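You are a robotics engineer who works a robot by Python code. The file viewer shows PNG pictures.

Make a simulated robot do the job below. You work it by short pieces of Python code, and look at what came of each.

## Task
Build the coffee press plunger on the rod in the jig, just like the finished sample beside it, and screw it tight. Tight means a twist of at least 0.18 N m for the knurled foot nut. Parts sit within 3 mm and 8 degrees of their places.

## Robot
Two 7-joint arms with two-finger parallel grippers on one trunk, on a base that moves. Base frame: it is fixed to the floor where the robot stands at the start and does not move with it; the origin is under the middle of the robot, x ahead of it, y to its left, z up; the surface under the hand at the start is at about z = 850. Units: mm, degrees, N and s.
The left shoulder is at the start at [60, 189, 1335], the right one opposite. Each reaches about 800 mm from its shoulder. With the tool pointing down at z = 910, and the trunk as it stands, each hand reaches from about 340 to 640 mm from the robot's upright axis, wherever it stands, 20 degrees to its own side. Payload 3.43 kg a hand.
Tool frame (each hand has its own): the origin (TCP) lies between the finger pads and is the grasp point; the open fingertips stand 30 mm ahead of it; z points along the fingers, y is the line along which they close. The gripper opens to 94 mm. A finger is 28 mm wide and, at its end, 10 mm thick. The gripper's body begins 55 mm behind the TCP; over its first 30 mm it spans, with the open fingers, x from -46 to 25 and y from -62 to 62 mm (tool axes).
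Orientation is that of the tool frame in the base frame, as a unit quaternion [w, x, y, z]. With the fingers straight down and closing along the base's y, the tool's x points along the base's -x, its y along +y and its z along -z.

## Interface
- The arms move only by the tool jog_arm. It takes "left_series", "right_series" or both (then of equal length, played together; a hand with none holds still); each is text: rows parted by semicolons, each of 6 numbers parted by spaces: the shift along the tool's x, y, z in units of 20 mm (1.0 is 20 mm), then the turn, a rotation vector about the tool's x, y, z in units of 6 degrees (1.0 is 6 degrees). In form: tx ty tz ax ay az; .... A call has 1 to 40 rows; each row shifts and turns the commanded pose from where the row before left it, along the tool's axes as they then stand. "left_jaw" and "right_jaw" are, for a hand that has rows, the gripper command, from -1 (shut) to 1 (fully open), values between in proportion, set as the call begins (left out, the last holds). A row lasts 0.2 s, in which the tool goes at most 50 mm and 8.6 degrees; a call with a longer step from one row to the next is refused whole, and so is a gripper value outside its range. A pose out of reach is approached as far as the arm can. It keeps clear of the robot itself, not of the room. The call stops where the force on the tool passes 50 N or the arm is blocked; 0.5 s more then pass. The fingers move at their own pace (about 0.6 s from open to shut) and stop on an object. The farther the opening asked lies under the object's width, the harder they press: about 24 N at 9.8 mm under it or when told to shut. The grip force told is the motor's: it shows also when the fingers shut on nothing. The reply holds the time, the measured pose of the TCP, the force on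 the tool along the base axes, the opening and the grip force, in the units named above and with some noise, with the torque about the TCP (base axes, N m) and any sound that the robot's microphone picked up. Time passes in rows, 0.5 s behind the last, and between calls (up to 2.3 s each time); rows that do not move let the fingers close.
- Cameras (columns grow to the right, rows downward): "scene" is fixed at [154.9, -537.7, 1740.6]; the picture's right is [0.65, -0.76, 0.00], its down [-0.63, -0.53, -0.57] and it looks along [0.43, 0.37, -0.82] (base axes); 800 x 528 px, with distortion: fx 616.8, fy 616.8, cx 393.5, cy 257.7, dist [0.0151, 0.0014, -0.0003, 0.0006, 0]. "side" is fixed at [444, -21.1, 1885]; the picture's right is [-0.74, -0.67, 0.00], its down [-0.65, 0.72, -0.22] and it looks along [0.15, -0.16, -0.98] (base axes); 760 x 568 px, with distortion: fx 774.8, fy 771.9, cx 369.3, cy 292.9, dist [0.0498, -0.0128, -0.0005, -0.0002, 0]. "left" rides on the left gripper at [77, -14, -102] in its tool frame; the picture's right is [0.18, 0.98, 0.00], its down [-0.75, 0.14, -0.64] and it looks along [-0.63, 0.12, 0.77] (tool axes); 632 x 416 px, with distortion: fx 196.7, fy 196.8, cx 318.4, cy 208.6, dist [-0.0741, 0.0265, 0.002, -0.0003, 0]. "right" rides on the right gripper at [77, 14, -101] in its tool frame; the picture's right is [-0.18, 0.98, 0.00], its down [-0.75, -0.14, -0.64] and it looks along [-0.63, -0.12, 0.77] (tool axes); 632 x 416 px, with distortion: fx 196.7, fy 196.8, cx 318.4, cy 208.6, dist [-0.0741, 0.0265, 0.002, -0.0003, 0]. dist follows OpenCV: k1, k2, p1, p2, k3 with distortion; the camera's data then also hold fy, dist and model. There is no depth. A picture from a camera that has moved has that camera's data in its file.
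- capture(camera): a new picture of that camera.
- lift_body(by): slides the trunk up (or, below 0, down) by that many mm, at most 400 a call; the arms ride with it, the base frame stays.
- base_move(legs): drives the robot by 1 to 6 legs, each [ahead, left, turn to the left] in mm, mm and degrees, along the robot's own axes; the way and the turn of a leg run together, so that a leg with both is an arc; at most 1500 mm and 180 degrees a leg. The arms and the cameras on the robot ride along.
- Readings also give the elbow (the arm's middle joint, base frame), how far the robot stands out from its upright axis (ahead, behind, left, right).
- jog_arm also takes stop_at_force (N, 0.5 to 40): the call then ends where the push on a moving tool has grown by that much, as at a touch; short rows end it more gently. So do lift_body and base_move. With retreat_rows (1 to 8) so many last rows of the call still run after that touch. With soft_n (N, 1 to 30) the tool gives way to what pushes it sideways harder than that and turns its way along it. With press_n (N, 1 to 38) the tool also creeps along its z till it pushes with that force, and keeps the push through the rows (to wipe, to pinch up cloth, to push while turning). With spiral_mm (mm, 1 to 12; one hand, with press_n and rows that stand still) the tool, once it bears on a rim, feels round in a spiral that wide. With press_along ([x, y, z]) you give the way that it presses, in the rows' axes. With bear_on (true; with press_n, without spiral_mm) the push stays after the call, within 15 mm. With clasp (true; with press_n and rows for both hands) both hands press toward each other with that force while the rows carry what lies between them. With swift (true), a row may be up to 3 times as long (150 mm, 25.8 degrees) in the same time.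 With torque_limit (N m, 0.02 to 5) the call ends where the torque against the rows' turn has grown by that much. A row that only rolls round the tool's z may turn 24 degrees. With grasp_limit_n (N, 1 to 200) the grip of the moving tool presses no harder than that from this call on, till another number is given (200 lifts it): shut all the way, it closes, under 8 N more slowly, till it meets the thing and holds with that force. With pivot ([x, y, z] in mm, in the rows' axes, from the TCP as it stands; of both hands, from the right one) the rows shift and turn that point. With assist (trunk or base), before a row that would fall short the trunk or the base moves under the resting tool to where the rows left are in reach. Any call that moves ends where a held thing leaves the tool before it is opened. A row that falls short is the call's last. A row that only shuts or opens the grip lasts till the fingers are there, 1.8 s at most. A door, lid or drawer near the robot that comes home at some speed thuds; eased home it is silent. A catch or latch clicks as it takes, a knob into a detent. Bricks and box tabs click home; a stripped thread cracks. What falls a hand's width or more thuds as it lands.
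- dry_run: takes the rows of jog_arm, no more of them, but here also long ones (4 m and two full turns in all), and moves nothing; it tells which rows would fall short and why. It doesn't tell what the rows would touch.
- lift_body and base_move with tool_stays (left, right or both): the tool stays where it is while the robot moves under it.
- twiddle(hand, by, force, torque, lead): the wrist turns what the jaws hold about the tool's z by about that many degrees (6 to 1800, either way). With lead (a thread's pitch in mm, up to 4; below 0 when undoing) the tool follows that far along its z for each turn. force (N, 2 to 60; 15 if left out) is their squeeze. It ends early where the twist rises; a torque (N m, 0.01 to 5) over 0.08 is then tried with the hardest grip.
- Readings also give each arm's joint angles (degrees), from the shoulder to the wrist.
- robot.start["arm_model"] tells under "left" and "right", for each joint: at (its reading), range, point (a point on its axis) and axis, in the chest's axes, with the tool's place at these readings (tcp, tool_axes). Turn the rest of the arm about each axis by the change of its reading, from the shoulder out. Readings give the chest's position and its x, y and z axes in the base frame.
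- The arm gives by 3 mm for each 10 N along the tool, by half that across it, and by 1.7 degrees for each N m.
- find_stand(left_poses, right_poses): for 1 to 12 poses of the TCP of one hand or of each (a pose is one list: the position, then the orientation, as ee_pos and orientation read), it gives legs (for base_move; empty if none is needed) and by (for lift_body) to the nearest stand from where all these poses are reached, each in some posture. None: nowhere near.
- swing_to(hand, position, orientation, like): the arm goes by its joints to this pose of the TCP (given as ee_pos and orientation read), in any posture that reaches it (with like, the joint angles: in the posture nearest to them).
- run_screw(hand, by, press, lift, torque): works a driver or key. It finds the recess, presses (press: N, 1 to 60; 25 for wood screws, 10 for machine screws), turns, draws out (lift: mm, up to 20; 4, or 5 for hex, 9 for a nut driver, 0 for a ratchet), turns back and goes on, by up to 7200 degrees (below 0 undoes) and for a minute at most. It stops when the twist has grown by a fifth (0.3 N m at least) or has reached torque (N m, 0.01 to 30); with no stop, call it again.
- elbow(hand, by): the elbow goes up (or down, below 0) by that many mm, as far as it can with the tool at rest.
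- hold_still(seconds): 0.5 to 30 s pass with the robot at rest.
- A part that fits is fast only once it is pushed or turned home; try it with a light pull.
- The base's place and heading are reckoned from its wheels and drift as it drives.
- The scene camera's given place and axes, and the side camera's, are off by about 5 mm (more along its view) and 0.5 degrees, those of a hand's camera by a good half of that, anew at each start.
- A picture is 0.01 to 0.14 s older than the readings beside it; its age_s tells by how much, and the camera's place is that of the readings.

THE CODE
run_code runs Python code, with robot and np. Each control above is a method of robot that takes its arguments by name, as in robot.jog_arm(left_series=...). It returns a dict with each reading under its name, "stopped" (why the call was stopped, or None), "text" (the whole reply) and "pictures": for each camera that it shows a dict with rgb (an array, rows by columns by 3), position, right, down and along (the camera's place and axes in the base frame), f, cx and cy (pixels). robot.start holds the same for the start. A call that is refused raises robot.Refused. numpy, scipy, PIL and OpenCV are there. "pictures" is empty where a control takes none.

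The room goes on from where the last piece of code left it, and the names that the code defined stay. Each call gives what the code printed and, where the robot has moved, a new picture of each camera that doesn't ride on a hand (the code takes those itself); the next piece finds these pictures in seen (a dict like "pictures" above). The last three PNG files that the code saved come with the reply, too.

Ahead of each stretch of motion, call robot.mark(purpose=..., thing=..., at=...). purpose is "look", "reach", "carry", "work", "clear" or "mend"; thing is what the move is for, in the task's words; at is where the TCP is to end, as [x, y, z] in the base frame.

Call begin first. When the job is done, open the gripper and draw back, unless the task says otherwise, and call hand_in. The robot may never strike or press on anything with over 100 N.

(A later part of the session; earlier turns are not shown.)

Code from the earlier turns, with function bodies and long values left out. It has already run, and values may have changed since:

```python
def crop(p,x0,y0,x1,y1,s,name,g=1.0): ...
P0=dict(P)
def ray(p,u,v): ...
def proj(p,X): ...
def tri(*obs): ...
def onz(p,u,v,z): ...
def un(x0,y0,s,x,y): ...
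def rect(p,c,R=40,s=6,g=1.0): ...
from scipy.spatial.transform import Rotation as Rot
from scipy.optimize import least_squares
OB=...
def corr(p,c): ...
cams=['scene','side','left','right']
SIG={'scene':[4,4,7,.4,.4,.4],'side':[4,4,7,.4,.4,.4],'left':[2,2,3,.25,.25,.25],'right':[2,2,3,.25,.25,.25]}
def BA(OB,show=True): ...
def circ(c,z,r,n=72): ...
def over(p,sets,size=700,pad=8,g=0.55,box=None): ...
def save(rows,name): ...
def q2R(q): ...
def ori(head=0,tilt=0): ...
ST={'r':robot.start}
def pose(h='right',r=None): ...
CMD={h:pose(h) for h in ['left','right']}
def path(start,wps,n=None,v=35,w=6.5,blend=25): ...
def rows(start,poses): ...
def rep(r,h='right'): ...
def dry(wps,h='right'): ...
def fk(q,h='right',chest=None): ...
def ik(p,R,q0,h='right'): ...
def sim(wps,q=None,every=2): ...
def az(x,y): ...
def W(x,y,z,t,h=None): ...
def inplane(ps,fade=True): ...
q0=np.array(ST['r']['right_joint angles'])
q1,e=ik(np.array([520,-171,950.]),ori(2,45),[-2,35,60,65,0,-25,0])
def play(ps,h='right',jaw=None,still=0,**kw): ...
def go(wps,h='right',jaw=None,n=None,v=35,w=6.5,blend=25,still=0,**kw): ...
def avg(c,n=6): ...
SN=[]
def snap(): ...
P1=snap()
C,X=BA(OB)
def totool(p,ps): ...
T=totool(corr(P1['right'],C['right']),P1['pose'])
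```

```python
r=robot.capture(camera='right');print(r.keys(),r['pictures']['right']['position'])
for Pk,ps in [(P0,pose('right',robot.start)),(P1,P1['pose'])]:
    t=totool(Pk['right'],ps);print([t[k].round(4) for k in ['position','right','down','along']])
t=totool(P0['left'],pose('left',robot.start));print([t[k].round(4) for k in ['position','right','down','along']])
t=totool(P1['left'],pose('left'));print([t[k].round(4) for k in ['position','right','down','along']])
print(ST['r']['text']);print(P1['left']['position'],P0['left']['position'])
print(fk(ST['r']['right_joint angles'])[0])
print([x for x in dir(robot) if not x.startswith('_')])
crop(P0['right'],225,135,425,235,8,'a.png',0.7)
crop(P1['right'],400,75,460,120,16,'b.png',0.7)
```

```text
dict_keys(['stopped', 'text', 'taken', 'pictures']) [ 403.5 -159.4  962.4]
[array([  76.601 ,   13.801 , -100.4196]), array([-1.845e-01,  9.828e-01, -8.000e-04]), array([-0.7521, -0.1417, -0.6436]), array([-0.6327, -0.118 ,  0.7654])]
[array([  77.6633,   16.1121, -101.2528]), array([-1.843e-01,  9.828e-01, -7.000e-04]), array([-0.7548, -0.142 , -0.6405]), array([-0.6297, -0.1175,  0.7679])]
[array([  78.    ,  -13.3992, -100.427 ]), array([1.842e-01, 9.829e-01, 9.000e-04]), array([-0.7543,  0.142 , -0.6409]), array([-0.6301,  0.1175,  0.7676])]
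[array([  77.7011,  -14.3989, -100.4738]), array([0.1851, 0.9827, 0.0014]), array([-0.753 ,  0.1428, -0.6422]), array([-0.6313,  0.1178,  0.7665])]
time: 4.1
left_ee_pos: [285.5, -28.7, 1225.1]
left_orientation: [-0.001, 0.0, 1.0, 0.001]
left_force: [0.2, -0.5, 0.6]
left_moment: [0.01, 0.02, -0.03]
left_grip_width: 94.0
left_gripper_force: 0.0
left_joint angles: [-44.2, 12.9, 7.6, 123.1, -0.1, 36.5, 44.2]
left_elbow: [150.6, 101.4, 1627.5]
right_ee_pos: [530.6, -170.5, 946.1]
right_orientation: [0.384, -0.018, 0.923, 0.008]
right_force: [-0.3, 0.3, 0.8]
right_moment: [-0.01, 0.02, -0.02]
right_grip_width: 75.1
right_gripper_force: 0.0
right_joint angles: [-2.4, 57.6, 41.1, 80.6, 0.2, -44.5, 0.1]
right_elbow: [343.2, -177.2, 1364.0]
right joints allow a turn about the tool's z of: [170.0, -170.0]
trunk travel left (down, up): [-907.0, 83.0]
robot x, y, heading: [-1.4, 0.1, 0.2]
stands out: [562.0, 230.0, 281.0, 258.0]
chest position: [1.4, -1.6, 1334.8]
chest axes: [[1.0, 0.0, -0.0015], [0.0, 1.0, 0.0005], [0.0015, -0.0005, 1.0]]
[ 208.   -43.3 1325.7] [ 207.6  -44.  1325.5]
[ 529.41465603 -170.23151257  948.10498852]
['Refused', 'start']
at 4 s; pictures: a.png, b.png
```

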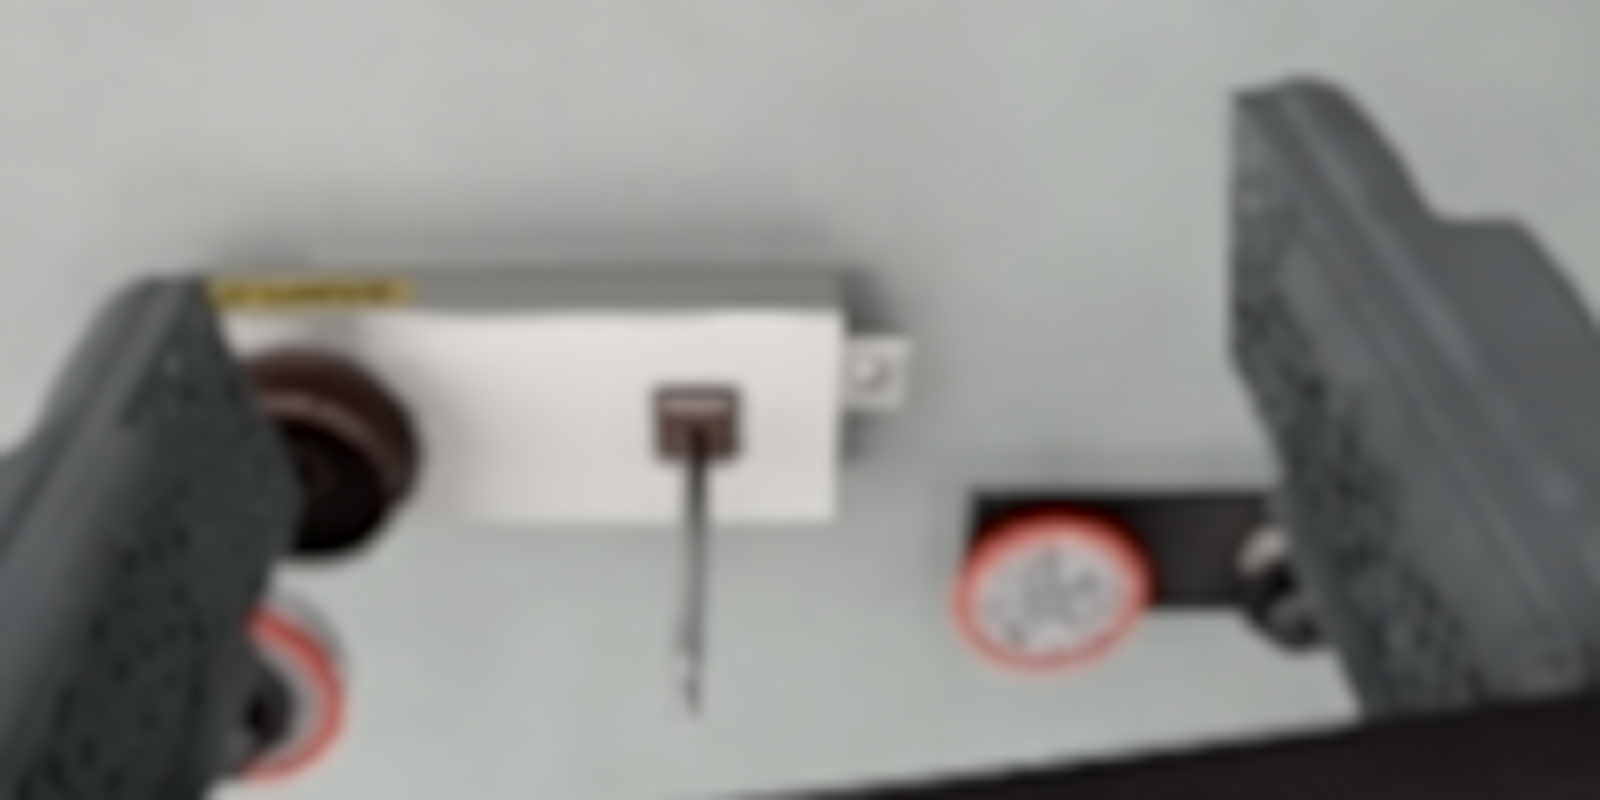

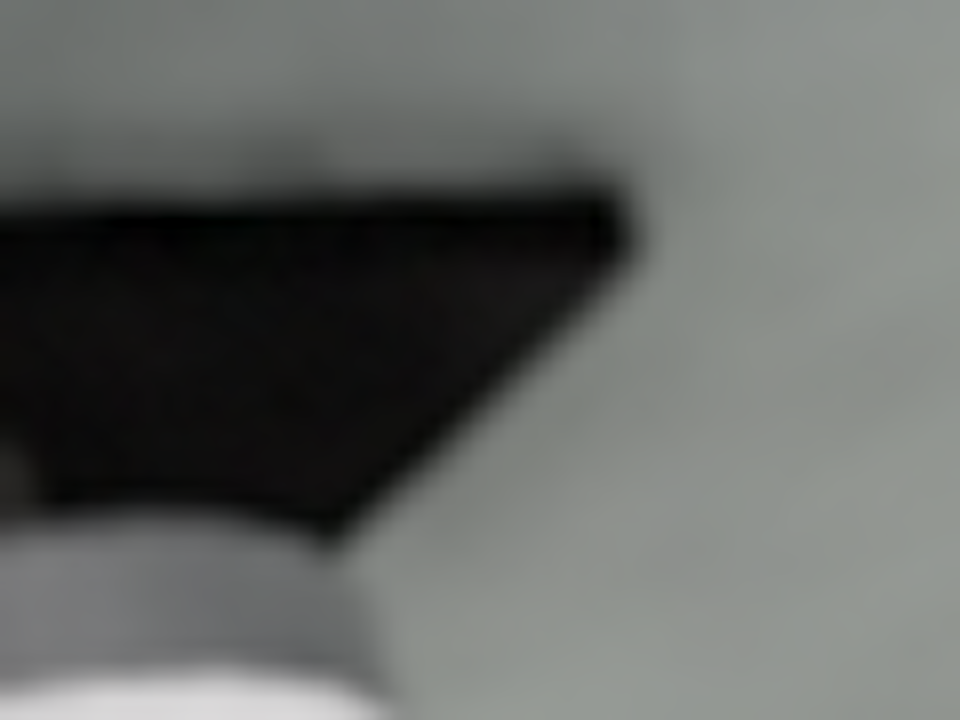

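```python
MP=np.array([77.2,14.2,-101.0]);MA=np.array([[-.1843,.9829,0],[-.7535,-.1415,-.642],[-.631,-.118,.7667]]).T
u_,_,v_=np.linalg.svd(MA);MA=u_@v_
def tcp_of(p):
    R=np.stack([p['right'],p['down'],p['along']],1)@MA.T
    u_,_,v_=np.linalg.svd(R);R=u_@v_
    return p['position']-R@MP,R
P0['pose']=pose('right',robot.start);P0['cmd']=P0['pose']
SS=[P0,P1]
for S_ in SS: print(tcp_of(S_['right'])[0].round(1),S_['pose'][0],S_['cmd'][0])
O2=[(c,0 if (p is not P1['right']) else 1,k,uv) for c,p,k,uv in OB]
O2+=[('right',1,'mesh',un(70,100,12,848,618)),('right',1,'strip1',un(70,100,12,96,145)),('right',1,'strip2',un(400,75,16,640,220))]
# finger corners: (cam, snap, sx, sy, opening, uv)
FO=[('right',1,1,-1,75,un(170,100,6,551,404)),('right',1,-1,-1,75,un(170,100,6,617,570)),('right',1,1,1,75,un(170,100,6,1173,292)),
('right',0,1,-1,94,un(225,135,8,205,277)),('right',0,-1,-1,94,un(225,135,8,303,490)),('right',0,1,1,94,un(225,135,8,1232,90)),('right',0,-1,1,94,un(225,135,8,1230,355)),
('side',1,-1,-1,75,un(340,270,9,530,206)),('side',1,-1,1,75,un(340,270,9,180,619))]
def snappose(i,d):
    t,R=tcp_of(SS[i]['right']);return t+d[:3],Rot.from_rotvec(np.radians(d[3:])).as_matrix()@R
def camof(c,i,C,D):
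    p=SS[i][c]
    if c=='right':
        t,R=snappose(i,D[i] if i<len(D) else np.zeros(6));p=dict(p);p['position']=t+R@MP;p['right'],p['down'],p['along']=(R@MA).T
    return corr(p,C[c])
EXTRA=lambda X,C,D:[]
def BA2():
    names=sorted({o[2] for o in O2});ns=len(SS)
    X0=np.array([X[n] if n in X else tri(*[(SS[o[1]][o[0]],*o[3]) for o in O2 if o[2]==n])[0] for n in names])
    def unp(x): return dict(zip(cams,x[:24].reshape(4,6))),x[24:27],x[27:27+6*ns].reshape(ns,6),dict(zip(names,x[27+6*ns:].reshape(-1,3)))
    def res(x):
        C,f,D,X=unp(x);cc={}
        def cm(c,i):
            if (c,i) not in cc: cc[c,i]=camof(c,i,C,D)
            return cc[c,i]
        sp=[snappose(i,D[i]) for i in range(ns)]
        r=[(proj(cm(c,i),sp[i][0]+sp[i][1]@X[k] if k.startswith('T_') else X[k])[0]-uv)/0.35 for c,i,k,uv in O2]
        for c,i,sx,sy,w,uv in FO:
            t,R=sp[i];r.append((proj(cm(c,i),t+R@[sx*(14+f[0]),sy*(w/2+f[1]),30+f[2]])[0]-uv)/.5)
        r+=[C[c]/SIG[c] for c in cams]+[f/[.7,.7,.7],(D/[.6,.6,.6,.12,.12,.12]).ravel()]+EXTRA(X,C,D)
        return np.concatenate(r)
    s=least_squares(res,np.r_[np.zeros(27+6*ns),X0.ravel()],loss='soft_l1',f_scale=2)
    cov=np.sqrt(np.diag(np.linalg.inv(s.jac.T@s.jac)));C,f,D,Xn=unp(s.x);sX=unp(cov)[3]
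    for c in cams: print(c,C[c].round(2))
    print('f',f.round(2));print(D.round(2))
    for n in names: print(n,Xn[n].round(1),sX[n].round(1))
    print('rms px',np.sqrt(np.mean(s.fun[:2*len(O2)]**2))*.35,(s.fun[2*len(O2):2*len(O2)+2*len(FO)]*.5).round(1))
    for o,e in zip(O2,s.fun[:2*len(O2)].reshape(-1,2)*.35):
        if np.abs(e).max()>.7: print('  big',o[:3],e.round(1))
    return C,D,Xn
C,D,X=BA2()
l=X['lidhub']
L=[circ(l,l[2]+6,29.5),circ(l,l[2]-14,32.5),circ(l,l[2],9.5,24),circ(l,l[2]-11,32.5)]
save([[over(camof(c,1,C,D),L,640) for c in ['scene','side','right']]],'a.png')
```

```text
[ 294.6 -376.9 1153.3] [ 293.8 -376.5 1153.7] [ 293.8 -376.5 1153.7]
[ 530.  -168.5  945.7] [ 530.6 -170.5  946.1] [ 530. -170.  945.]
scene [-0.16 -1.45  0.56  0.27  0.08 -0.12]
side [-2.15  1.79 -0.51  0.12  0.1   0.01]
left [-0.44  0.33 -0.73 -0.08  0.26 -0.02]
right [ 2.27  2.69  0.18 -0.15  0.15  0.05]
f [-0.62  1.04  0.14]
[[-0.    0.21  0.08  0.06 -0.03  0.04]
 [-0.04 -0.25 -0.13 -0.    0.02 -0.04]]
bolt [ 475.2 -368.8  854.3] [1.  0.9 1.6]
j1 [ 507.3 -386.1  881.3] [1.1 1.  1.5]
j2 [ 439.1 -374.3  878.7] [1.  0.9 1.5]
j3 [ 405.7 -561.5  879.6] [1.3 1.6 2. ]
lidhub [ 582.5 -165.2  889.3] [1.  0.7 1. ]
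mesh [ 554.6 -323.5  875.9] [1.  0.8 1.1]
nut [ 568.8 -244.4  889.8] [0.9 0.7 1. ]
rodtop [ 466.5 -419.1  998.2] [1.1 0.9 1.3]
snut [ 446.8 -527.8 1010.1] [1.2 1.3 1.5]
strip1 [ 526.7 -343.9  851.5] [1.  0.9 1.2]
strip2 [579.8 -43.3 852.7] [1.1 0.9 1.2]
wheel [596.2 -87.1 882.6] [1.1 0.8 1. ]
rms px 0.23641614196473418 [ 0.2 -0.4  0.7  0.2 -0.1  0.2 -0.3 -0.4 -0.1  0.7 -0.1  0.5  0.  -0.6
  0.3 -0.1 -0.2  0.2]
at 4 s; pictures: a.png
```

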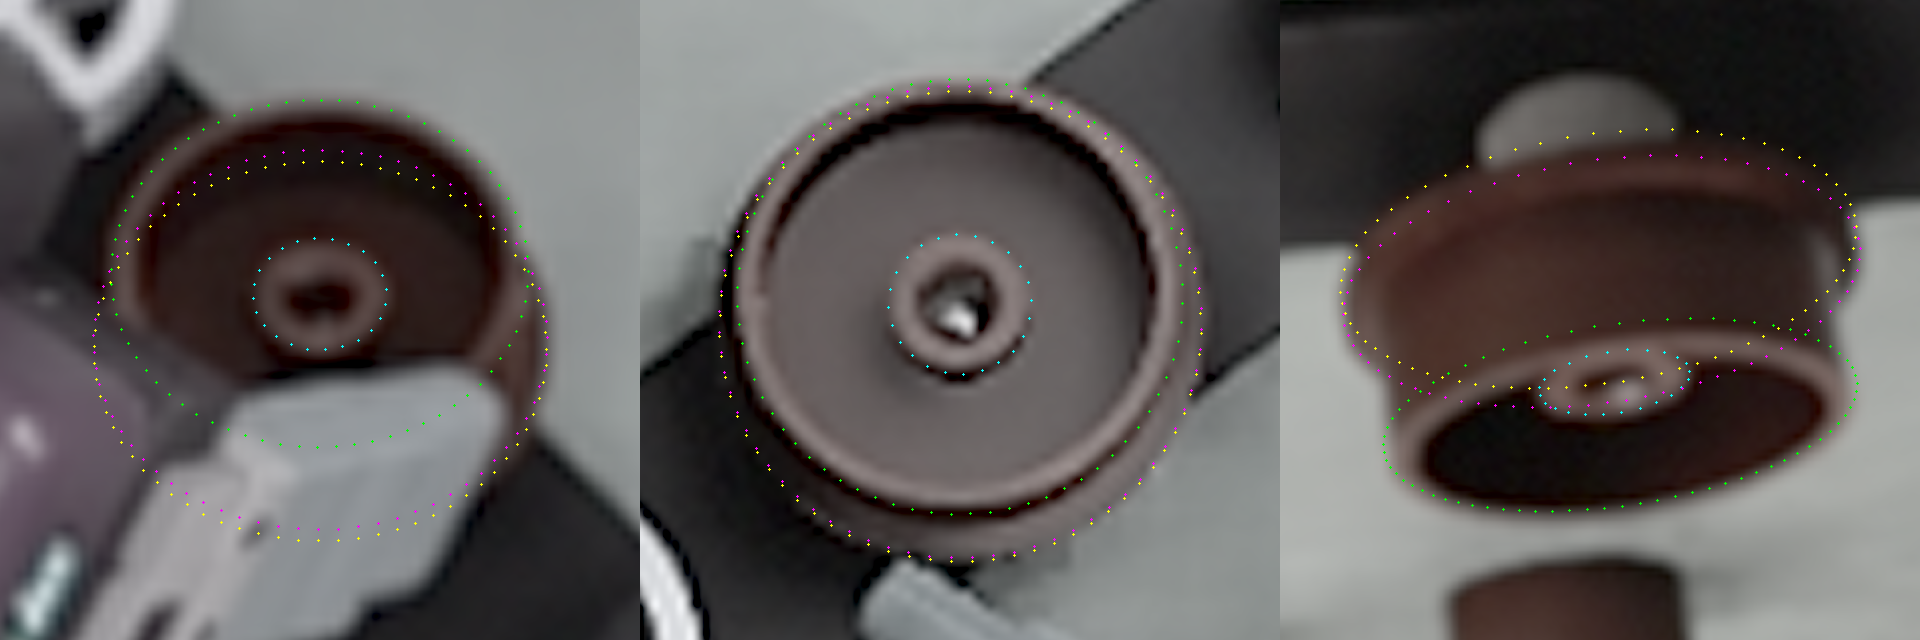

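```python
robot.mark(purpose='reach',thing='lid',at=[571.2,-166.6,912])
go([W(571.2,-166.6,912,45)],v=22)
P2=snap();SS.append(P2);print(tcp_of(P2['right'])[0])
L=[circ(l,l[2]+7,29),circ(l,l[2]-14,32.5),circ(l,l[2],9.5,24),circ(l,l[2]-10,32.5)]
def fing(i,w):
    t,R=snappose(i,D[i] if i<len(D) else np.zeros(6))
    pts=[[x,sy*(w/2+1),z] for sy in(-1,1) for x,z in [(a,30) for a in np.linspace(-14,14,15)]+[(s*14,b) for s in(-1,1) for b in np.linspace(0,30,11)]]
    return t+np.array(pts)@R.T
save([[over(camof(c,2,C,D),L+[fing(2,75)],640) for c in ['scene','side','right']]],'a.png')
crop(P2['right'],0,60,632,300,3,'b.png',0.7)
```

```text
t 5.4 stop None pos [ 570.8 -166.9  915.1] err [-0.4 -0.3  3.1] rot err [ 0.06 -0.18 -0.14] F [0.2, -0.5, -0.5] M [0.02, -0.01, 0.0] w 75.1 gf 0.0
  > right joints allow a turn about the tool's z of: [170.0, -170.0]
q [-2.7, 68.3, 35.2, 68.8, 0.5, -37.4, 0.0] chest [1.7, -1.6, 1334.8]
[ 571.14855798 -166.18813487  913.47093346]
at 5 s; pictures: scene, side, a.png, b.png
```

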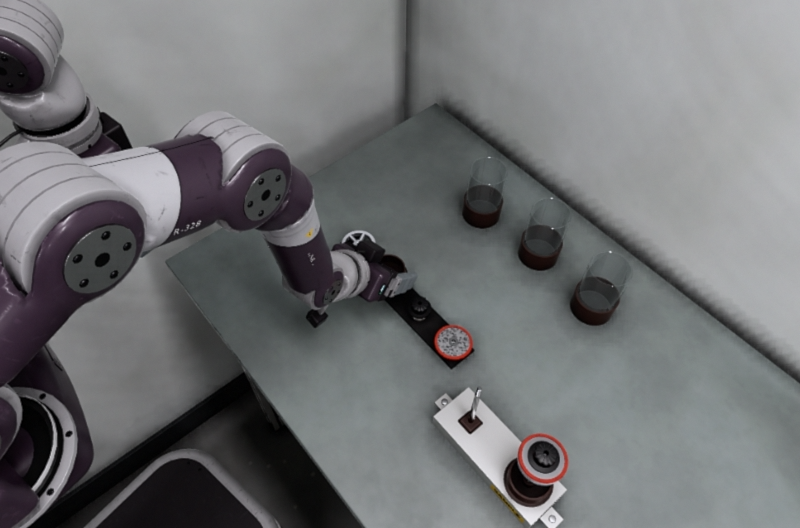

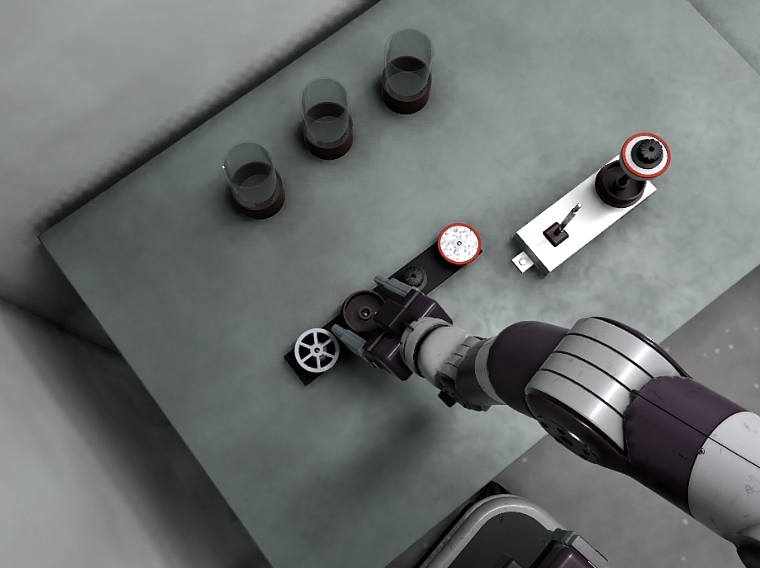

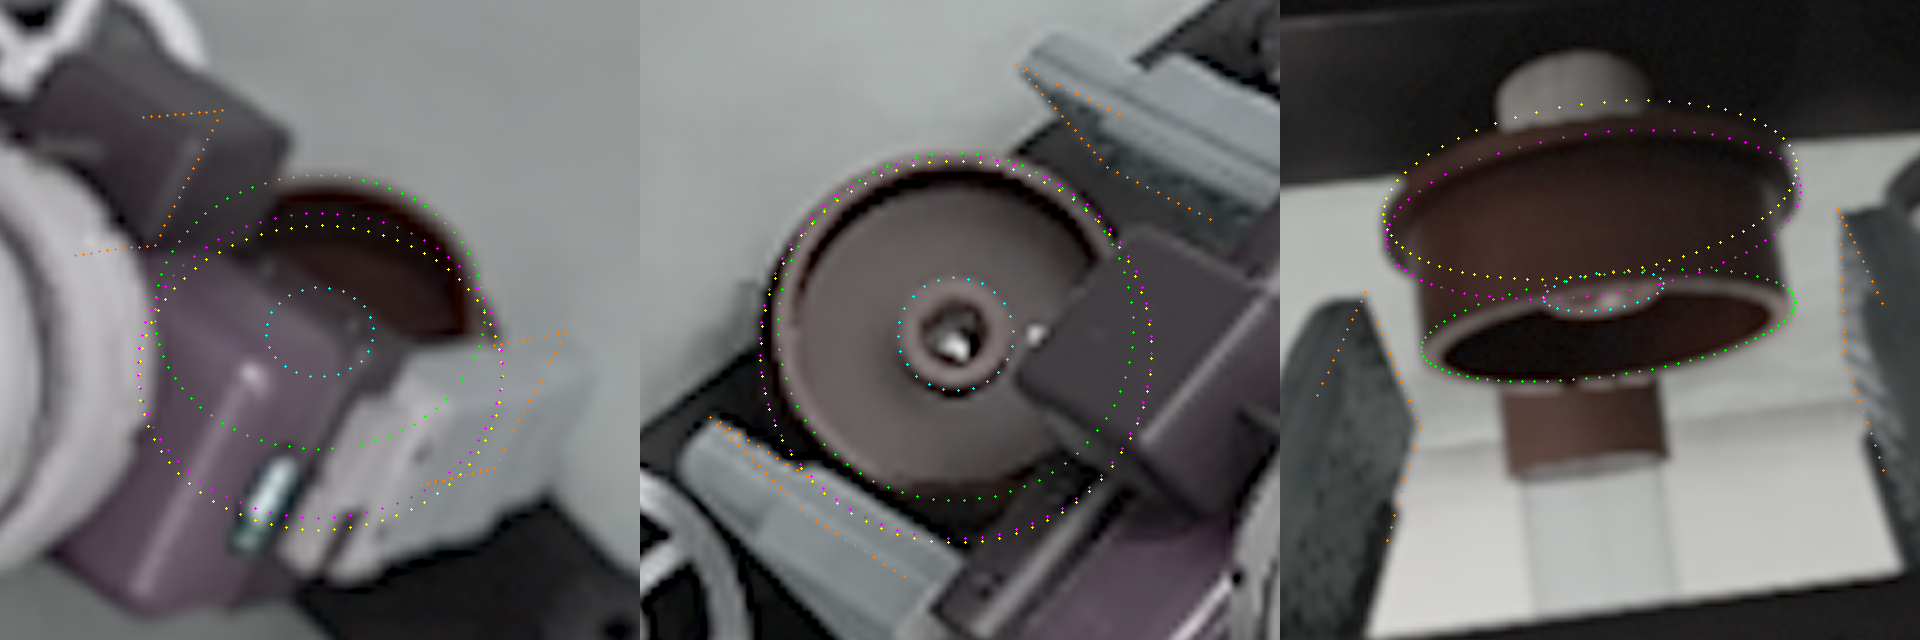

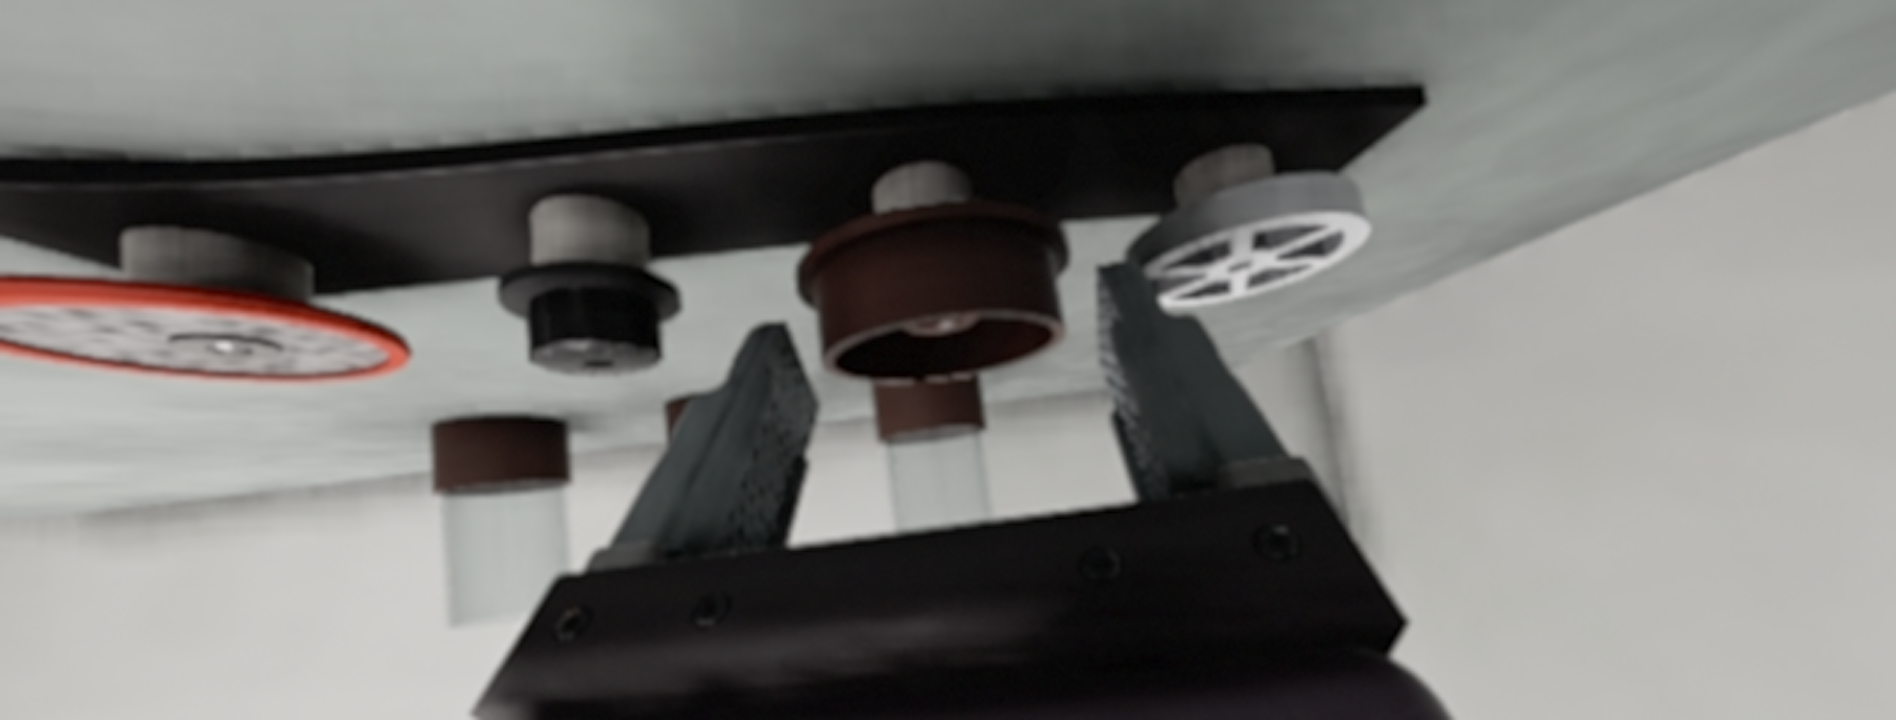

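```python
play([CMD['right']],jaw=0,grasp_limit_n=20)
P3=snap();SS.append(P3);print(tcp_of(P3['right'])[0])
L=[circ(l,l[2]+7,29),circ(l,l[2]-12.5,32.5),circ(l,l[2],9.5,24),circ(l,l[2]-9.5,32.5)]
save([[over(camof(c,3,C,D),L+[fing(3,ST['r']['right_grip_width'])],640) for c in ['scene','side','right']]],'a.png')
```

```text
t 6.4 stop None pos [ 571.  -166.5  915.1] err [-0.2  0.1  3.1] rot err [-0.09  0.08 -0.08] F [0.9, -0.2, 1.0] M [-0.01, -0.01, -0.04] w 55.9 gf 18.4
  > right joints allow a turn about the tool's z of: [170.0, -170.0]
q [-2.7, 68.4, 35.2, 68.7, 0.7, -37.4, -0.4] chest [1.5, -1.5, 1334.8]
[ 570.69085595 -166.0163797   912.68369113]
at 6 s; pictures: scene, side, a.png
```

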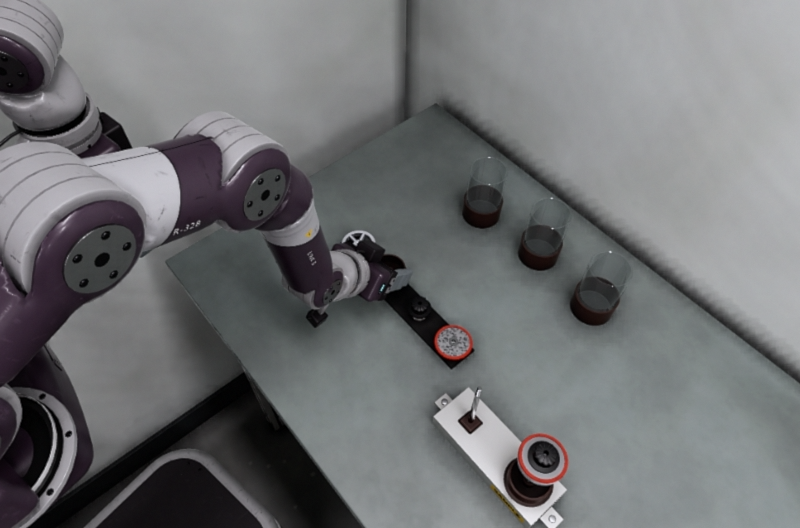

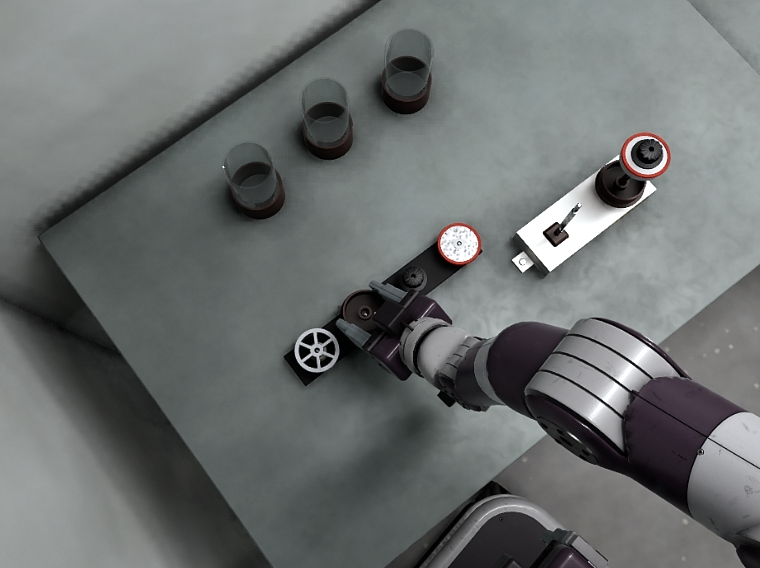

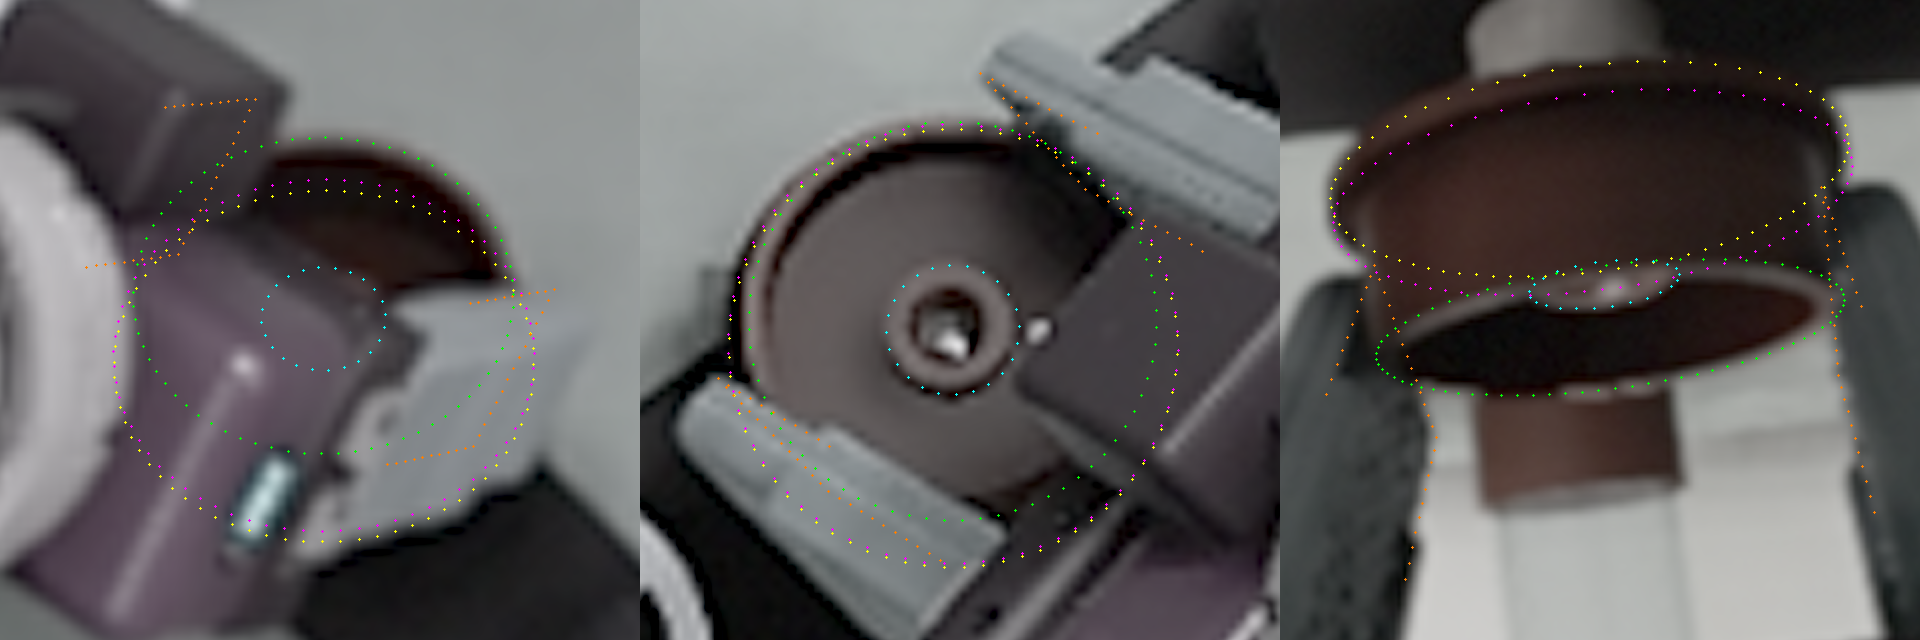

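```python
hd=-15;fw=np.array([np.cos(np.radians(hd)),np.sin(np.radians(hd)),0])
rod=X['rodtop'].copy();tg=rod-11.8*fw;tg[2]=1044
wps=[W(571.2,-166.6,962,45),W(505,-320,1052,45,-12),W(tg[0]+3,tg[1]+6,1056,45,hd),(tg,ori(hd,45))]
ps=path(CMD['right'],wps,v=28,blend=20)
d=robot.dry_run(right_series=rows(CMD['right'],ps+path(ps[-1],[([tg[0],tg[1],922],ori(hd,45))])))['text'];print(len(ps),d)
if 'every row' in d:
    robot.mark(purpose='carry',thing='lid',at=list(map(float,tg)))
    play(ps)
    P4=snap();SS.append(P4);print(tcp_of(P4['right'])[0])
    crop(P4['right'],0,0,632,300,3,'a.png',0.7)
    crop(P4['right'],260,20,380,200,6,'b.png',0.7)
    crop(P4['side'],520,150,640,270,9,'c.png',0.7)
```

```text
17 every row is in reach
t 10.3 stop None pos [ 454.2 -415.8 1045.7] err [-0.9  0.2  1.7] rot err [-0.1  -0.2   0.16] F [0.0, -0.3, -0.4] M [-0.01, 0.04, 0.02] w 55.5 gf 18.2
  > right joints allow a turn about the tool's z of: [170.0, -180.0]
q [36.6, 37.2, 41.8, 96.3, -23.4, -41.0, 2.4] chest [2.8, -1.0, 1333.6]
[ 455.16346833 -414.91300555 1045.96320856]
at 10 s; pictures: scene, side, a.png, b.png, c.png
```

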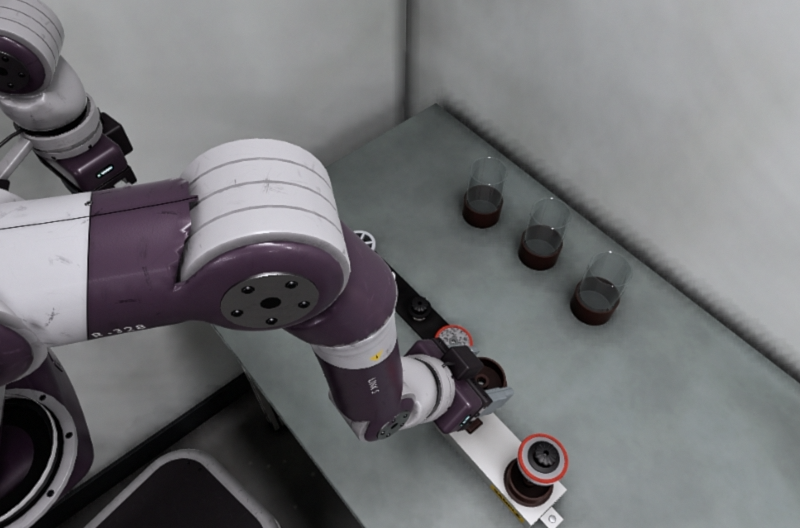

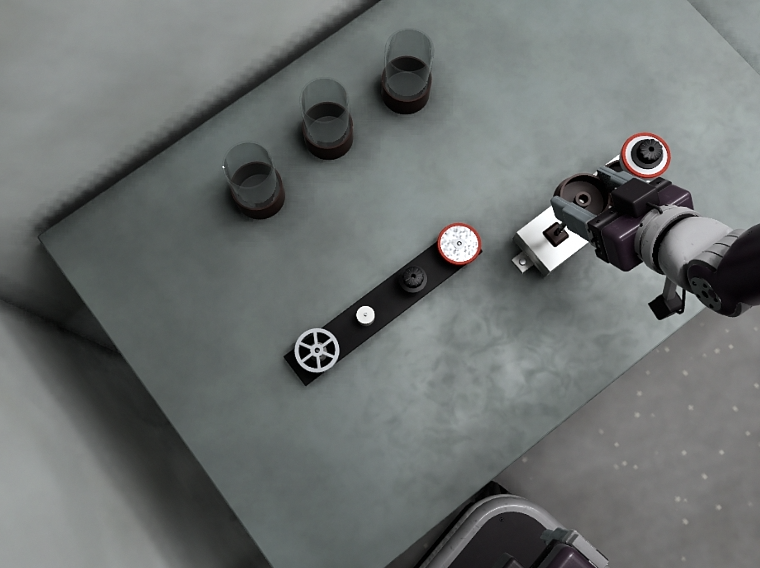

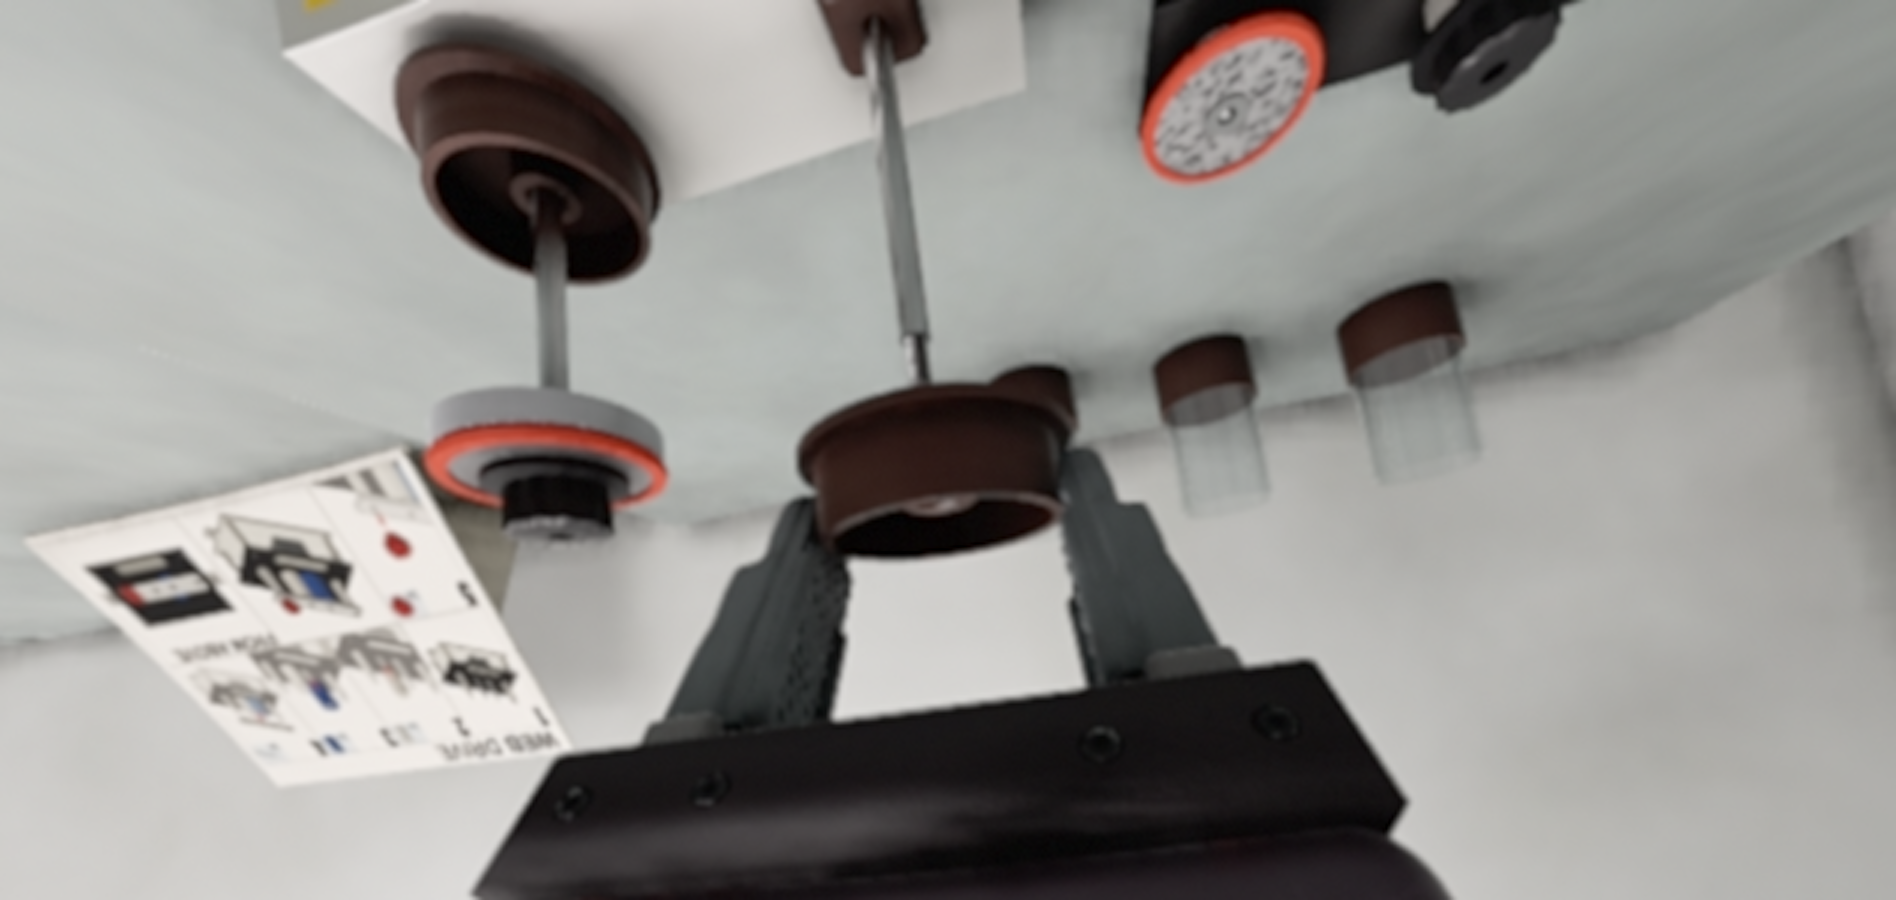

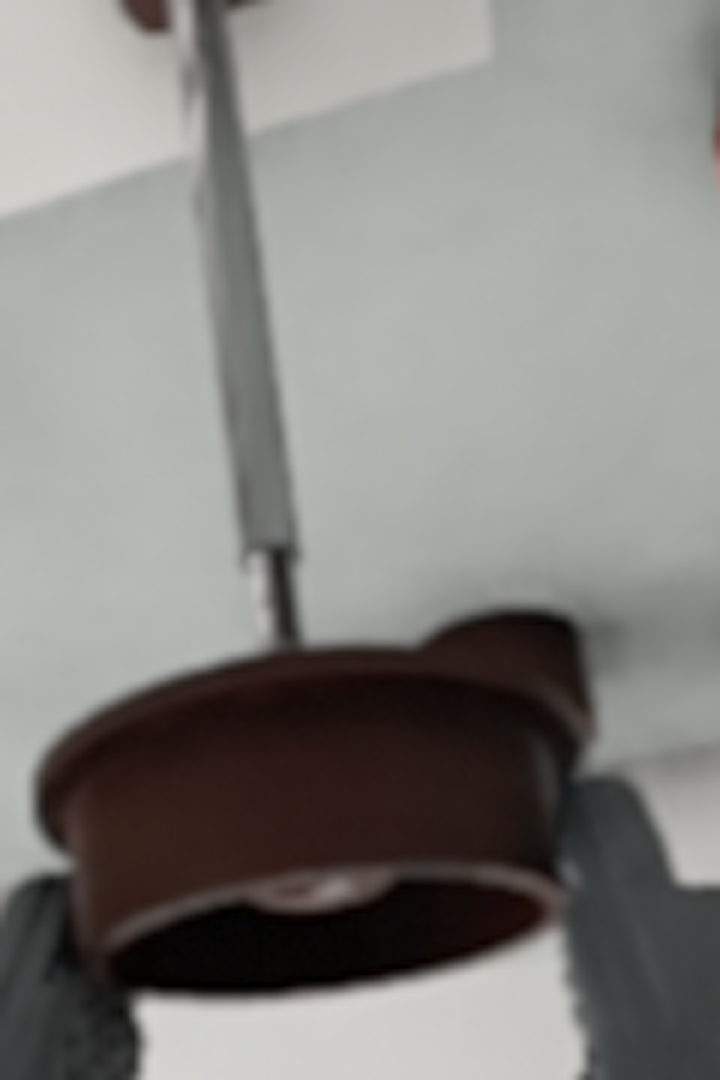

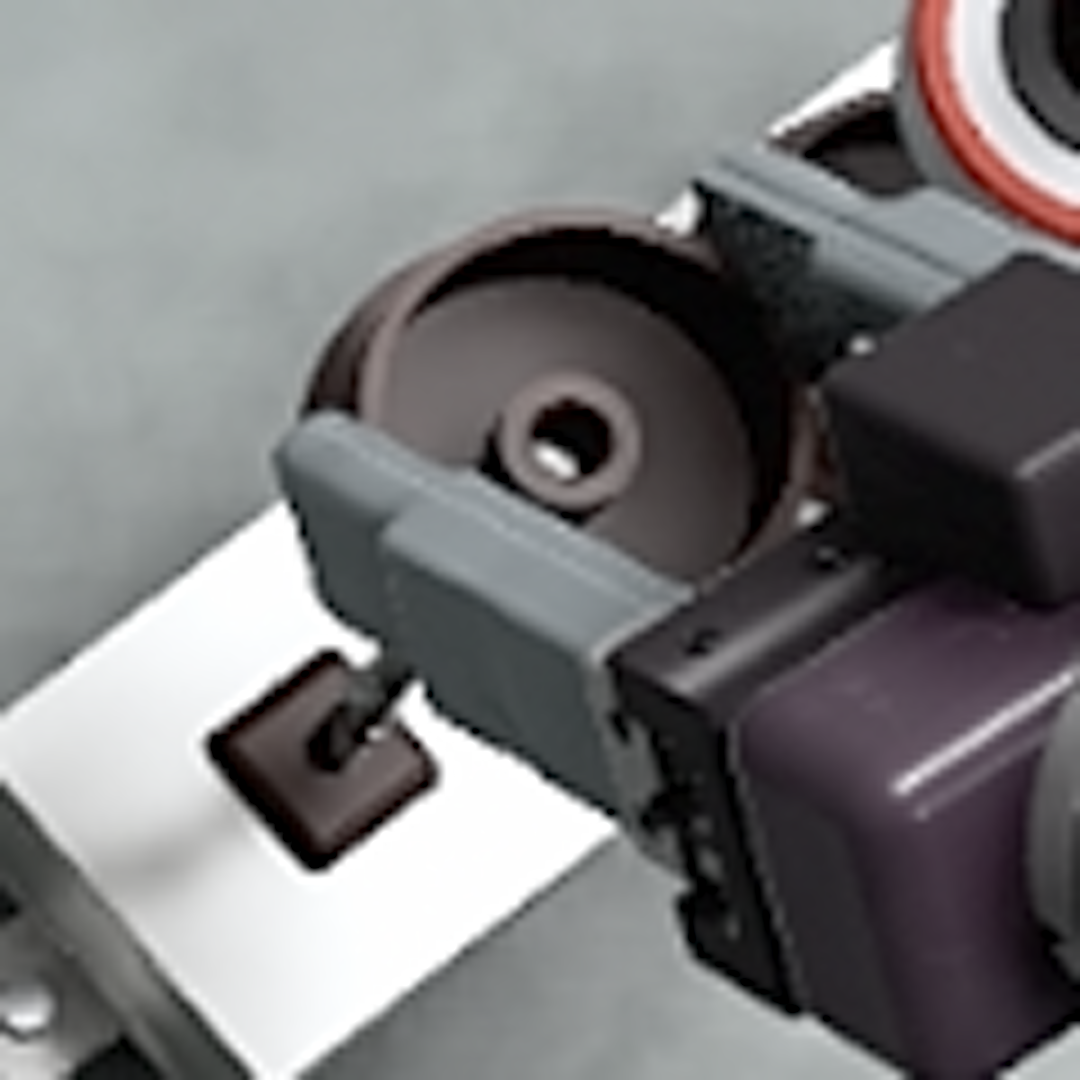

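```python
O2+=[('right',4,k,un(0,0,3,*xy)) for k,xy in dict(mesh=(1227,111),nut=(1494,72),j1=(1026,89),j3=(283,52),snut=(561,533),rodbase=(876,27)).items()]
O2+=[('right',2,k,un(0,60,3,*xy)) for k,xy in dict(mesh=(229,347),nut=(599,361),wheel=(1241,267),lidhub=(941,322),strip2=(1426,97)).items()]
O2+=[('right',4,'shoulder',un(260,20,6,270,556)),('side',0,'shoulder',un(535,190,16,637,333)),('side',0,'rodbase',un(535,190,16,348,690)),('scene',0,'rodbase',un(420,370,6,306,301))]
O2+=[('side',4,'T_lid',un(520,150,9,570,441)),('right',4,'T_lid',un(260,20,6,319,885))]
FO+=[('side',4,-1,-1,55.5,un(520,150,9,690,182)),('side',4,-1,1,55.5,un(520,150,9,318,410))]
C,D,X=BA2()
t,R=snappose(4,D[4]);lh=t+R@X['T_lid'];print('lid hub',lh)
t3,R3=snappose(3,D[3]);print('from grasp',R3.T@(X['lidhub']-t3))
L=[circ(lh,lh[2]+7,29),circ(lh,lh[2]-12.5,32.5),circ(lh,lh[2],9.5,24),circ(lh,lh[2],5,16)]
save([[over(camof(c,4,C,D),L,480) for c in cams]],'a.png')
rt=X['rodtop'];RS=[circ(rt,rt[2],3,12),circ(rt,X['shoulder'][2],4,12),circ(rt,X['rodbase'][2],4,12)]
save([[over(camof(c,0,C,D),RS,480) for c in cams],[over(camof(c,4,C,D),RS[:2]+L[2:],480,pad=15) for c in cams]],'b.png')
```

```text
scene [ 0.77 -0.7   1.11  0.32  0.04 -0.06]
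side [-0.29  0.18 -0.88  0.05 -0.01  0.03]
left [-0.64  0.41 -0.18 -0.09  0.23 -0.  ]
right [ 2.22  2.39  0.05 -0.26  0.17 -0.03]
f [-0.61  1.1   0.23]
[[-0.13  0.16  0.01  0.06  0.01  0.03]
 [ 0.03 -0.37  0.11  0.01 -0.   -0.08]
 [-0.03  0.13 -0.3   0.05  0.    0.05]
 [-0.    0.    0.   -0.   -0.    0.  ]
 [ 0.06  0.11  0.14 -0.15 -0.   -0.01]]
T_lid [ 8.3 -0.1 25.2] [0.3 0.3 0.9]
bolt [ 475.3 -368.8  854.5] [0.8 0.6 1.3]
j1 [ 507.5 -386.3  881.2] [0.8 0.6 1. ]
j2 [ 439.2 -374.3  878.9] [0.8 0.6 1.2]
j3 [ 405.8 -561.2  880.1] [0.9 1.1 1.3]
lidhub [ 582.6 -165.3  889.7] [0.8 0.5 0.7]
mesh [ 554.2 -323.3  876.6] [0.8 0.5 0.8]
nut [ 569.1 -244.7  889.9] [0.8 0.5 0.7]
rodbase [ 466.8 -419.2  884.7] [0.9 0.6 1.2]
rodtop [ 466.5 -419.2  998.3] [0.8 0.6 1.1]
shoulder [ 466.1 -418.9  979.5] [0.8 0.6 0.8]
snut [ 446.9 -527.9 1009.7] [0.8 0.8 0.9]
strip1 [ 526.7 -343.9  852. ] [0.8 0.6 0.9]
strip2 [580.1 -43.5 853. ] [0.9 0.7 0.9]
wheel [596.4 -87.2 882.7] [0.9 0.6 0.8]
rms px 0.2427909223868376 [ 0.2 -0.4  0.6  0.1 -0.   0.3 -0.3 -0.5 -0.1  0.6 -0.1  0.6  0.1 -0.5
  0.3 -0.  -0.3  0.3 -0.1 -0.4  0.7 -0. ]
  big ('left', 0, 'rodtop') [-0.8  0.1]
lid hub [ 466.77048064 -418.11033743 1022.49960848]
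from grasp [ 7.85625334  0.28580738 24.68750009]
at 10 s; pictures: a.png, b.png
```

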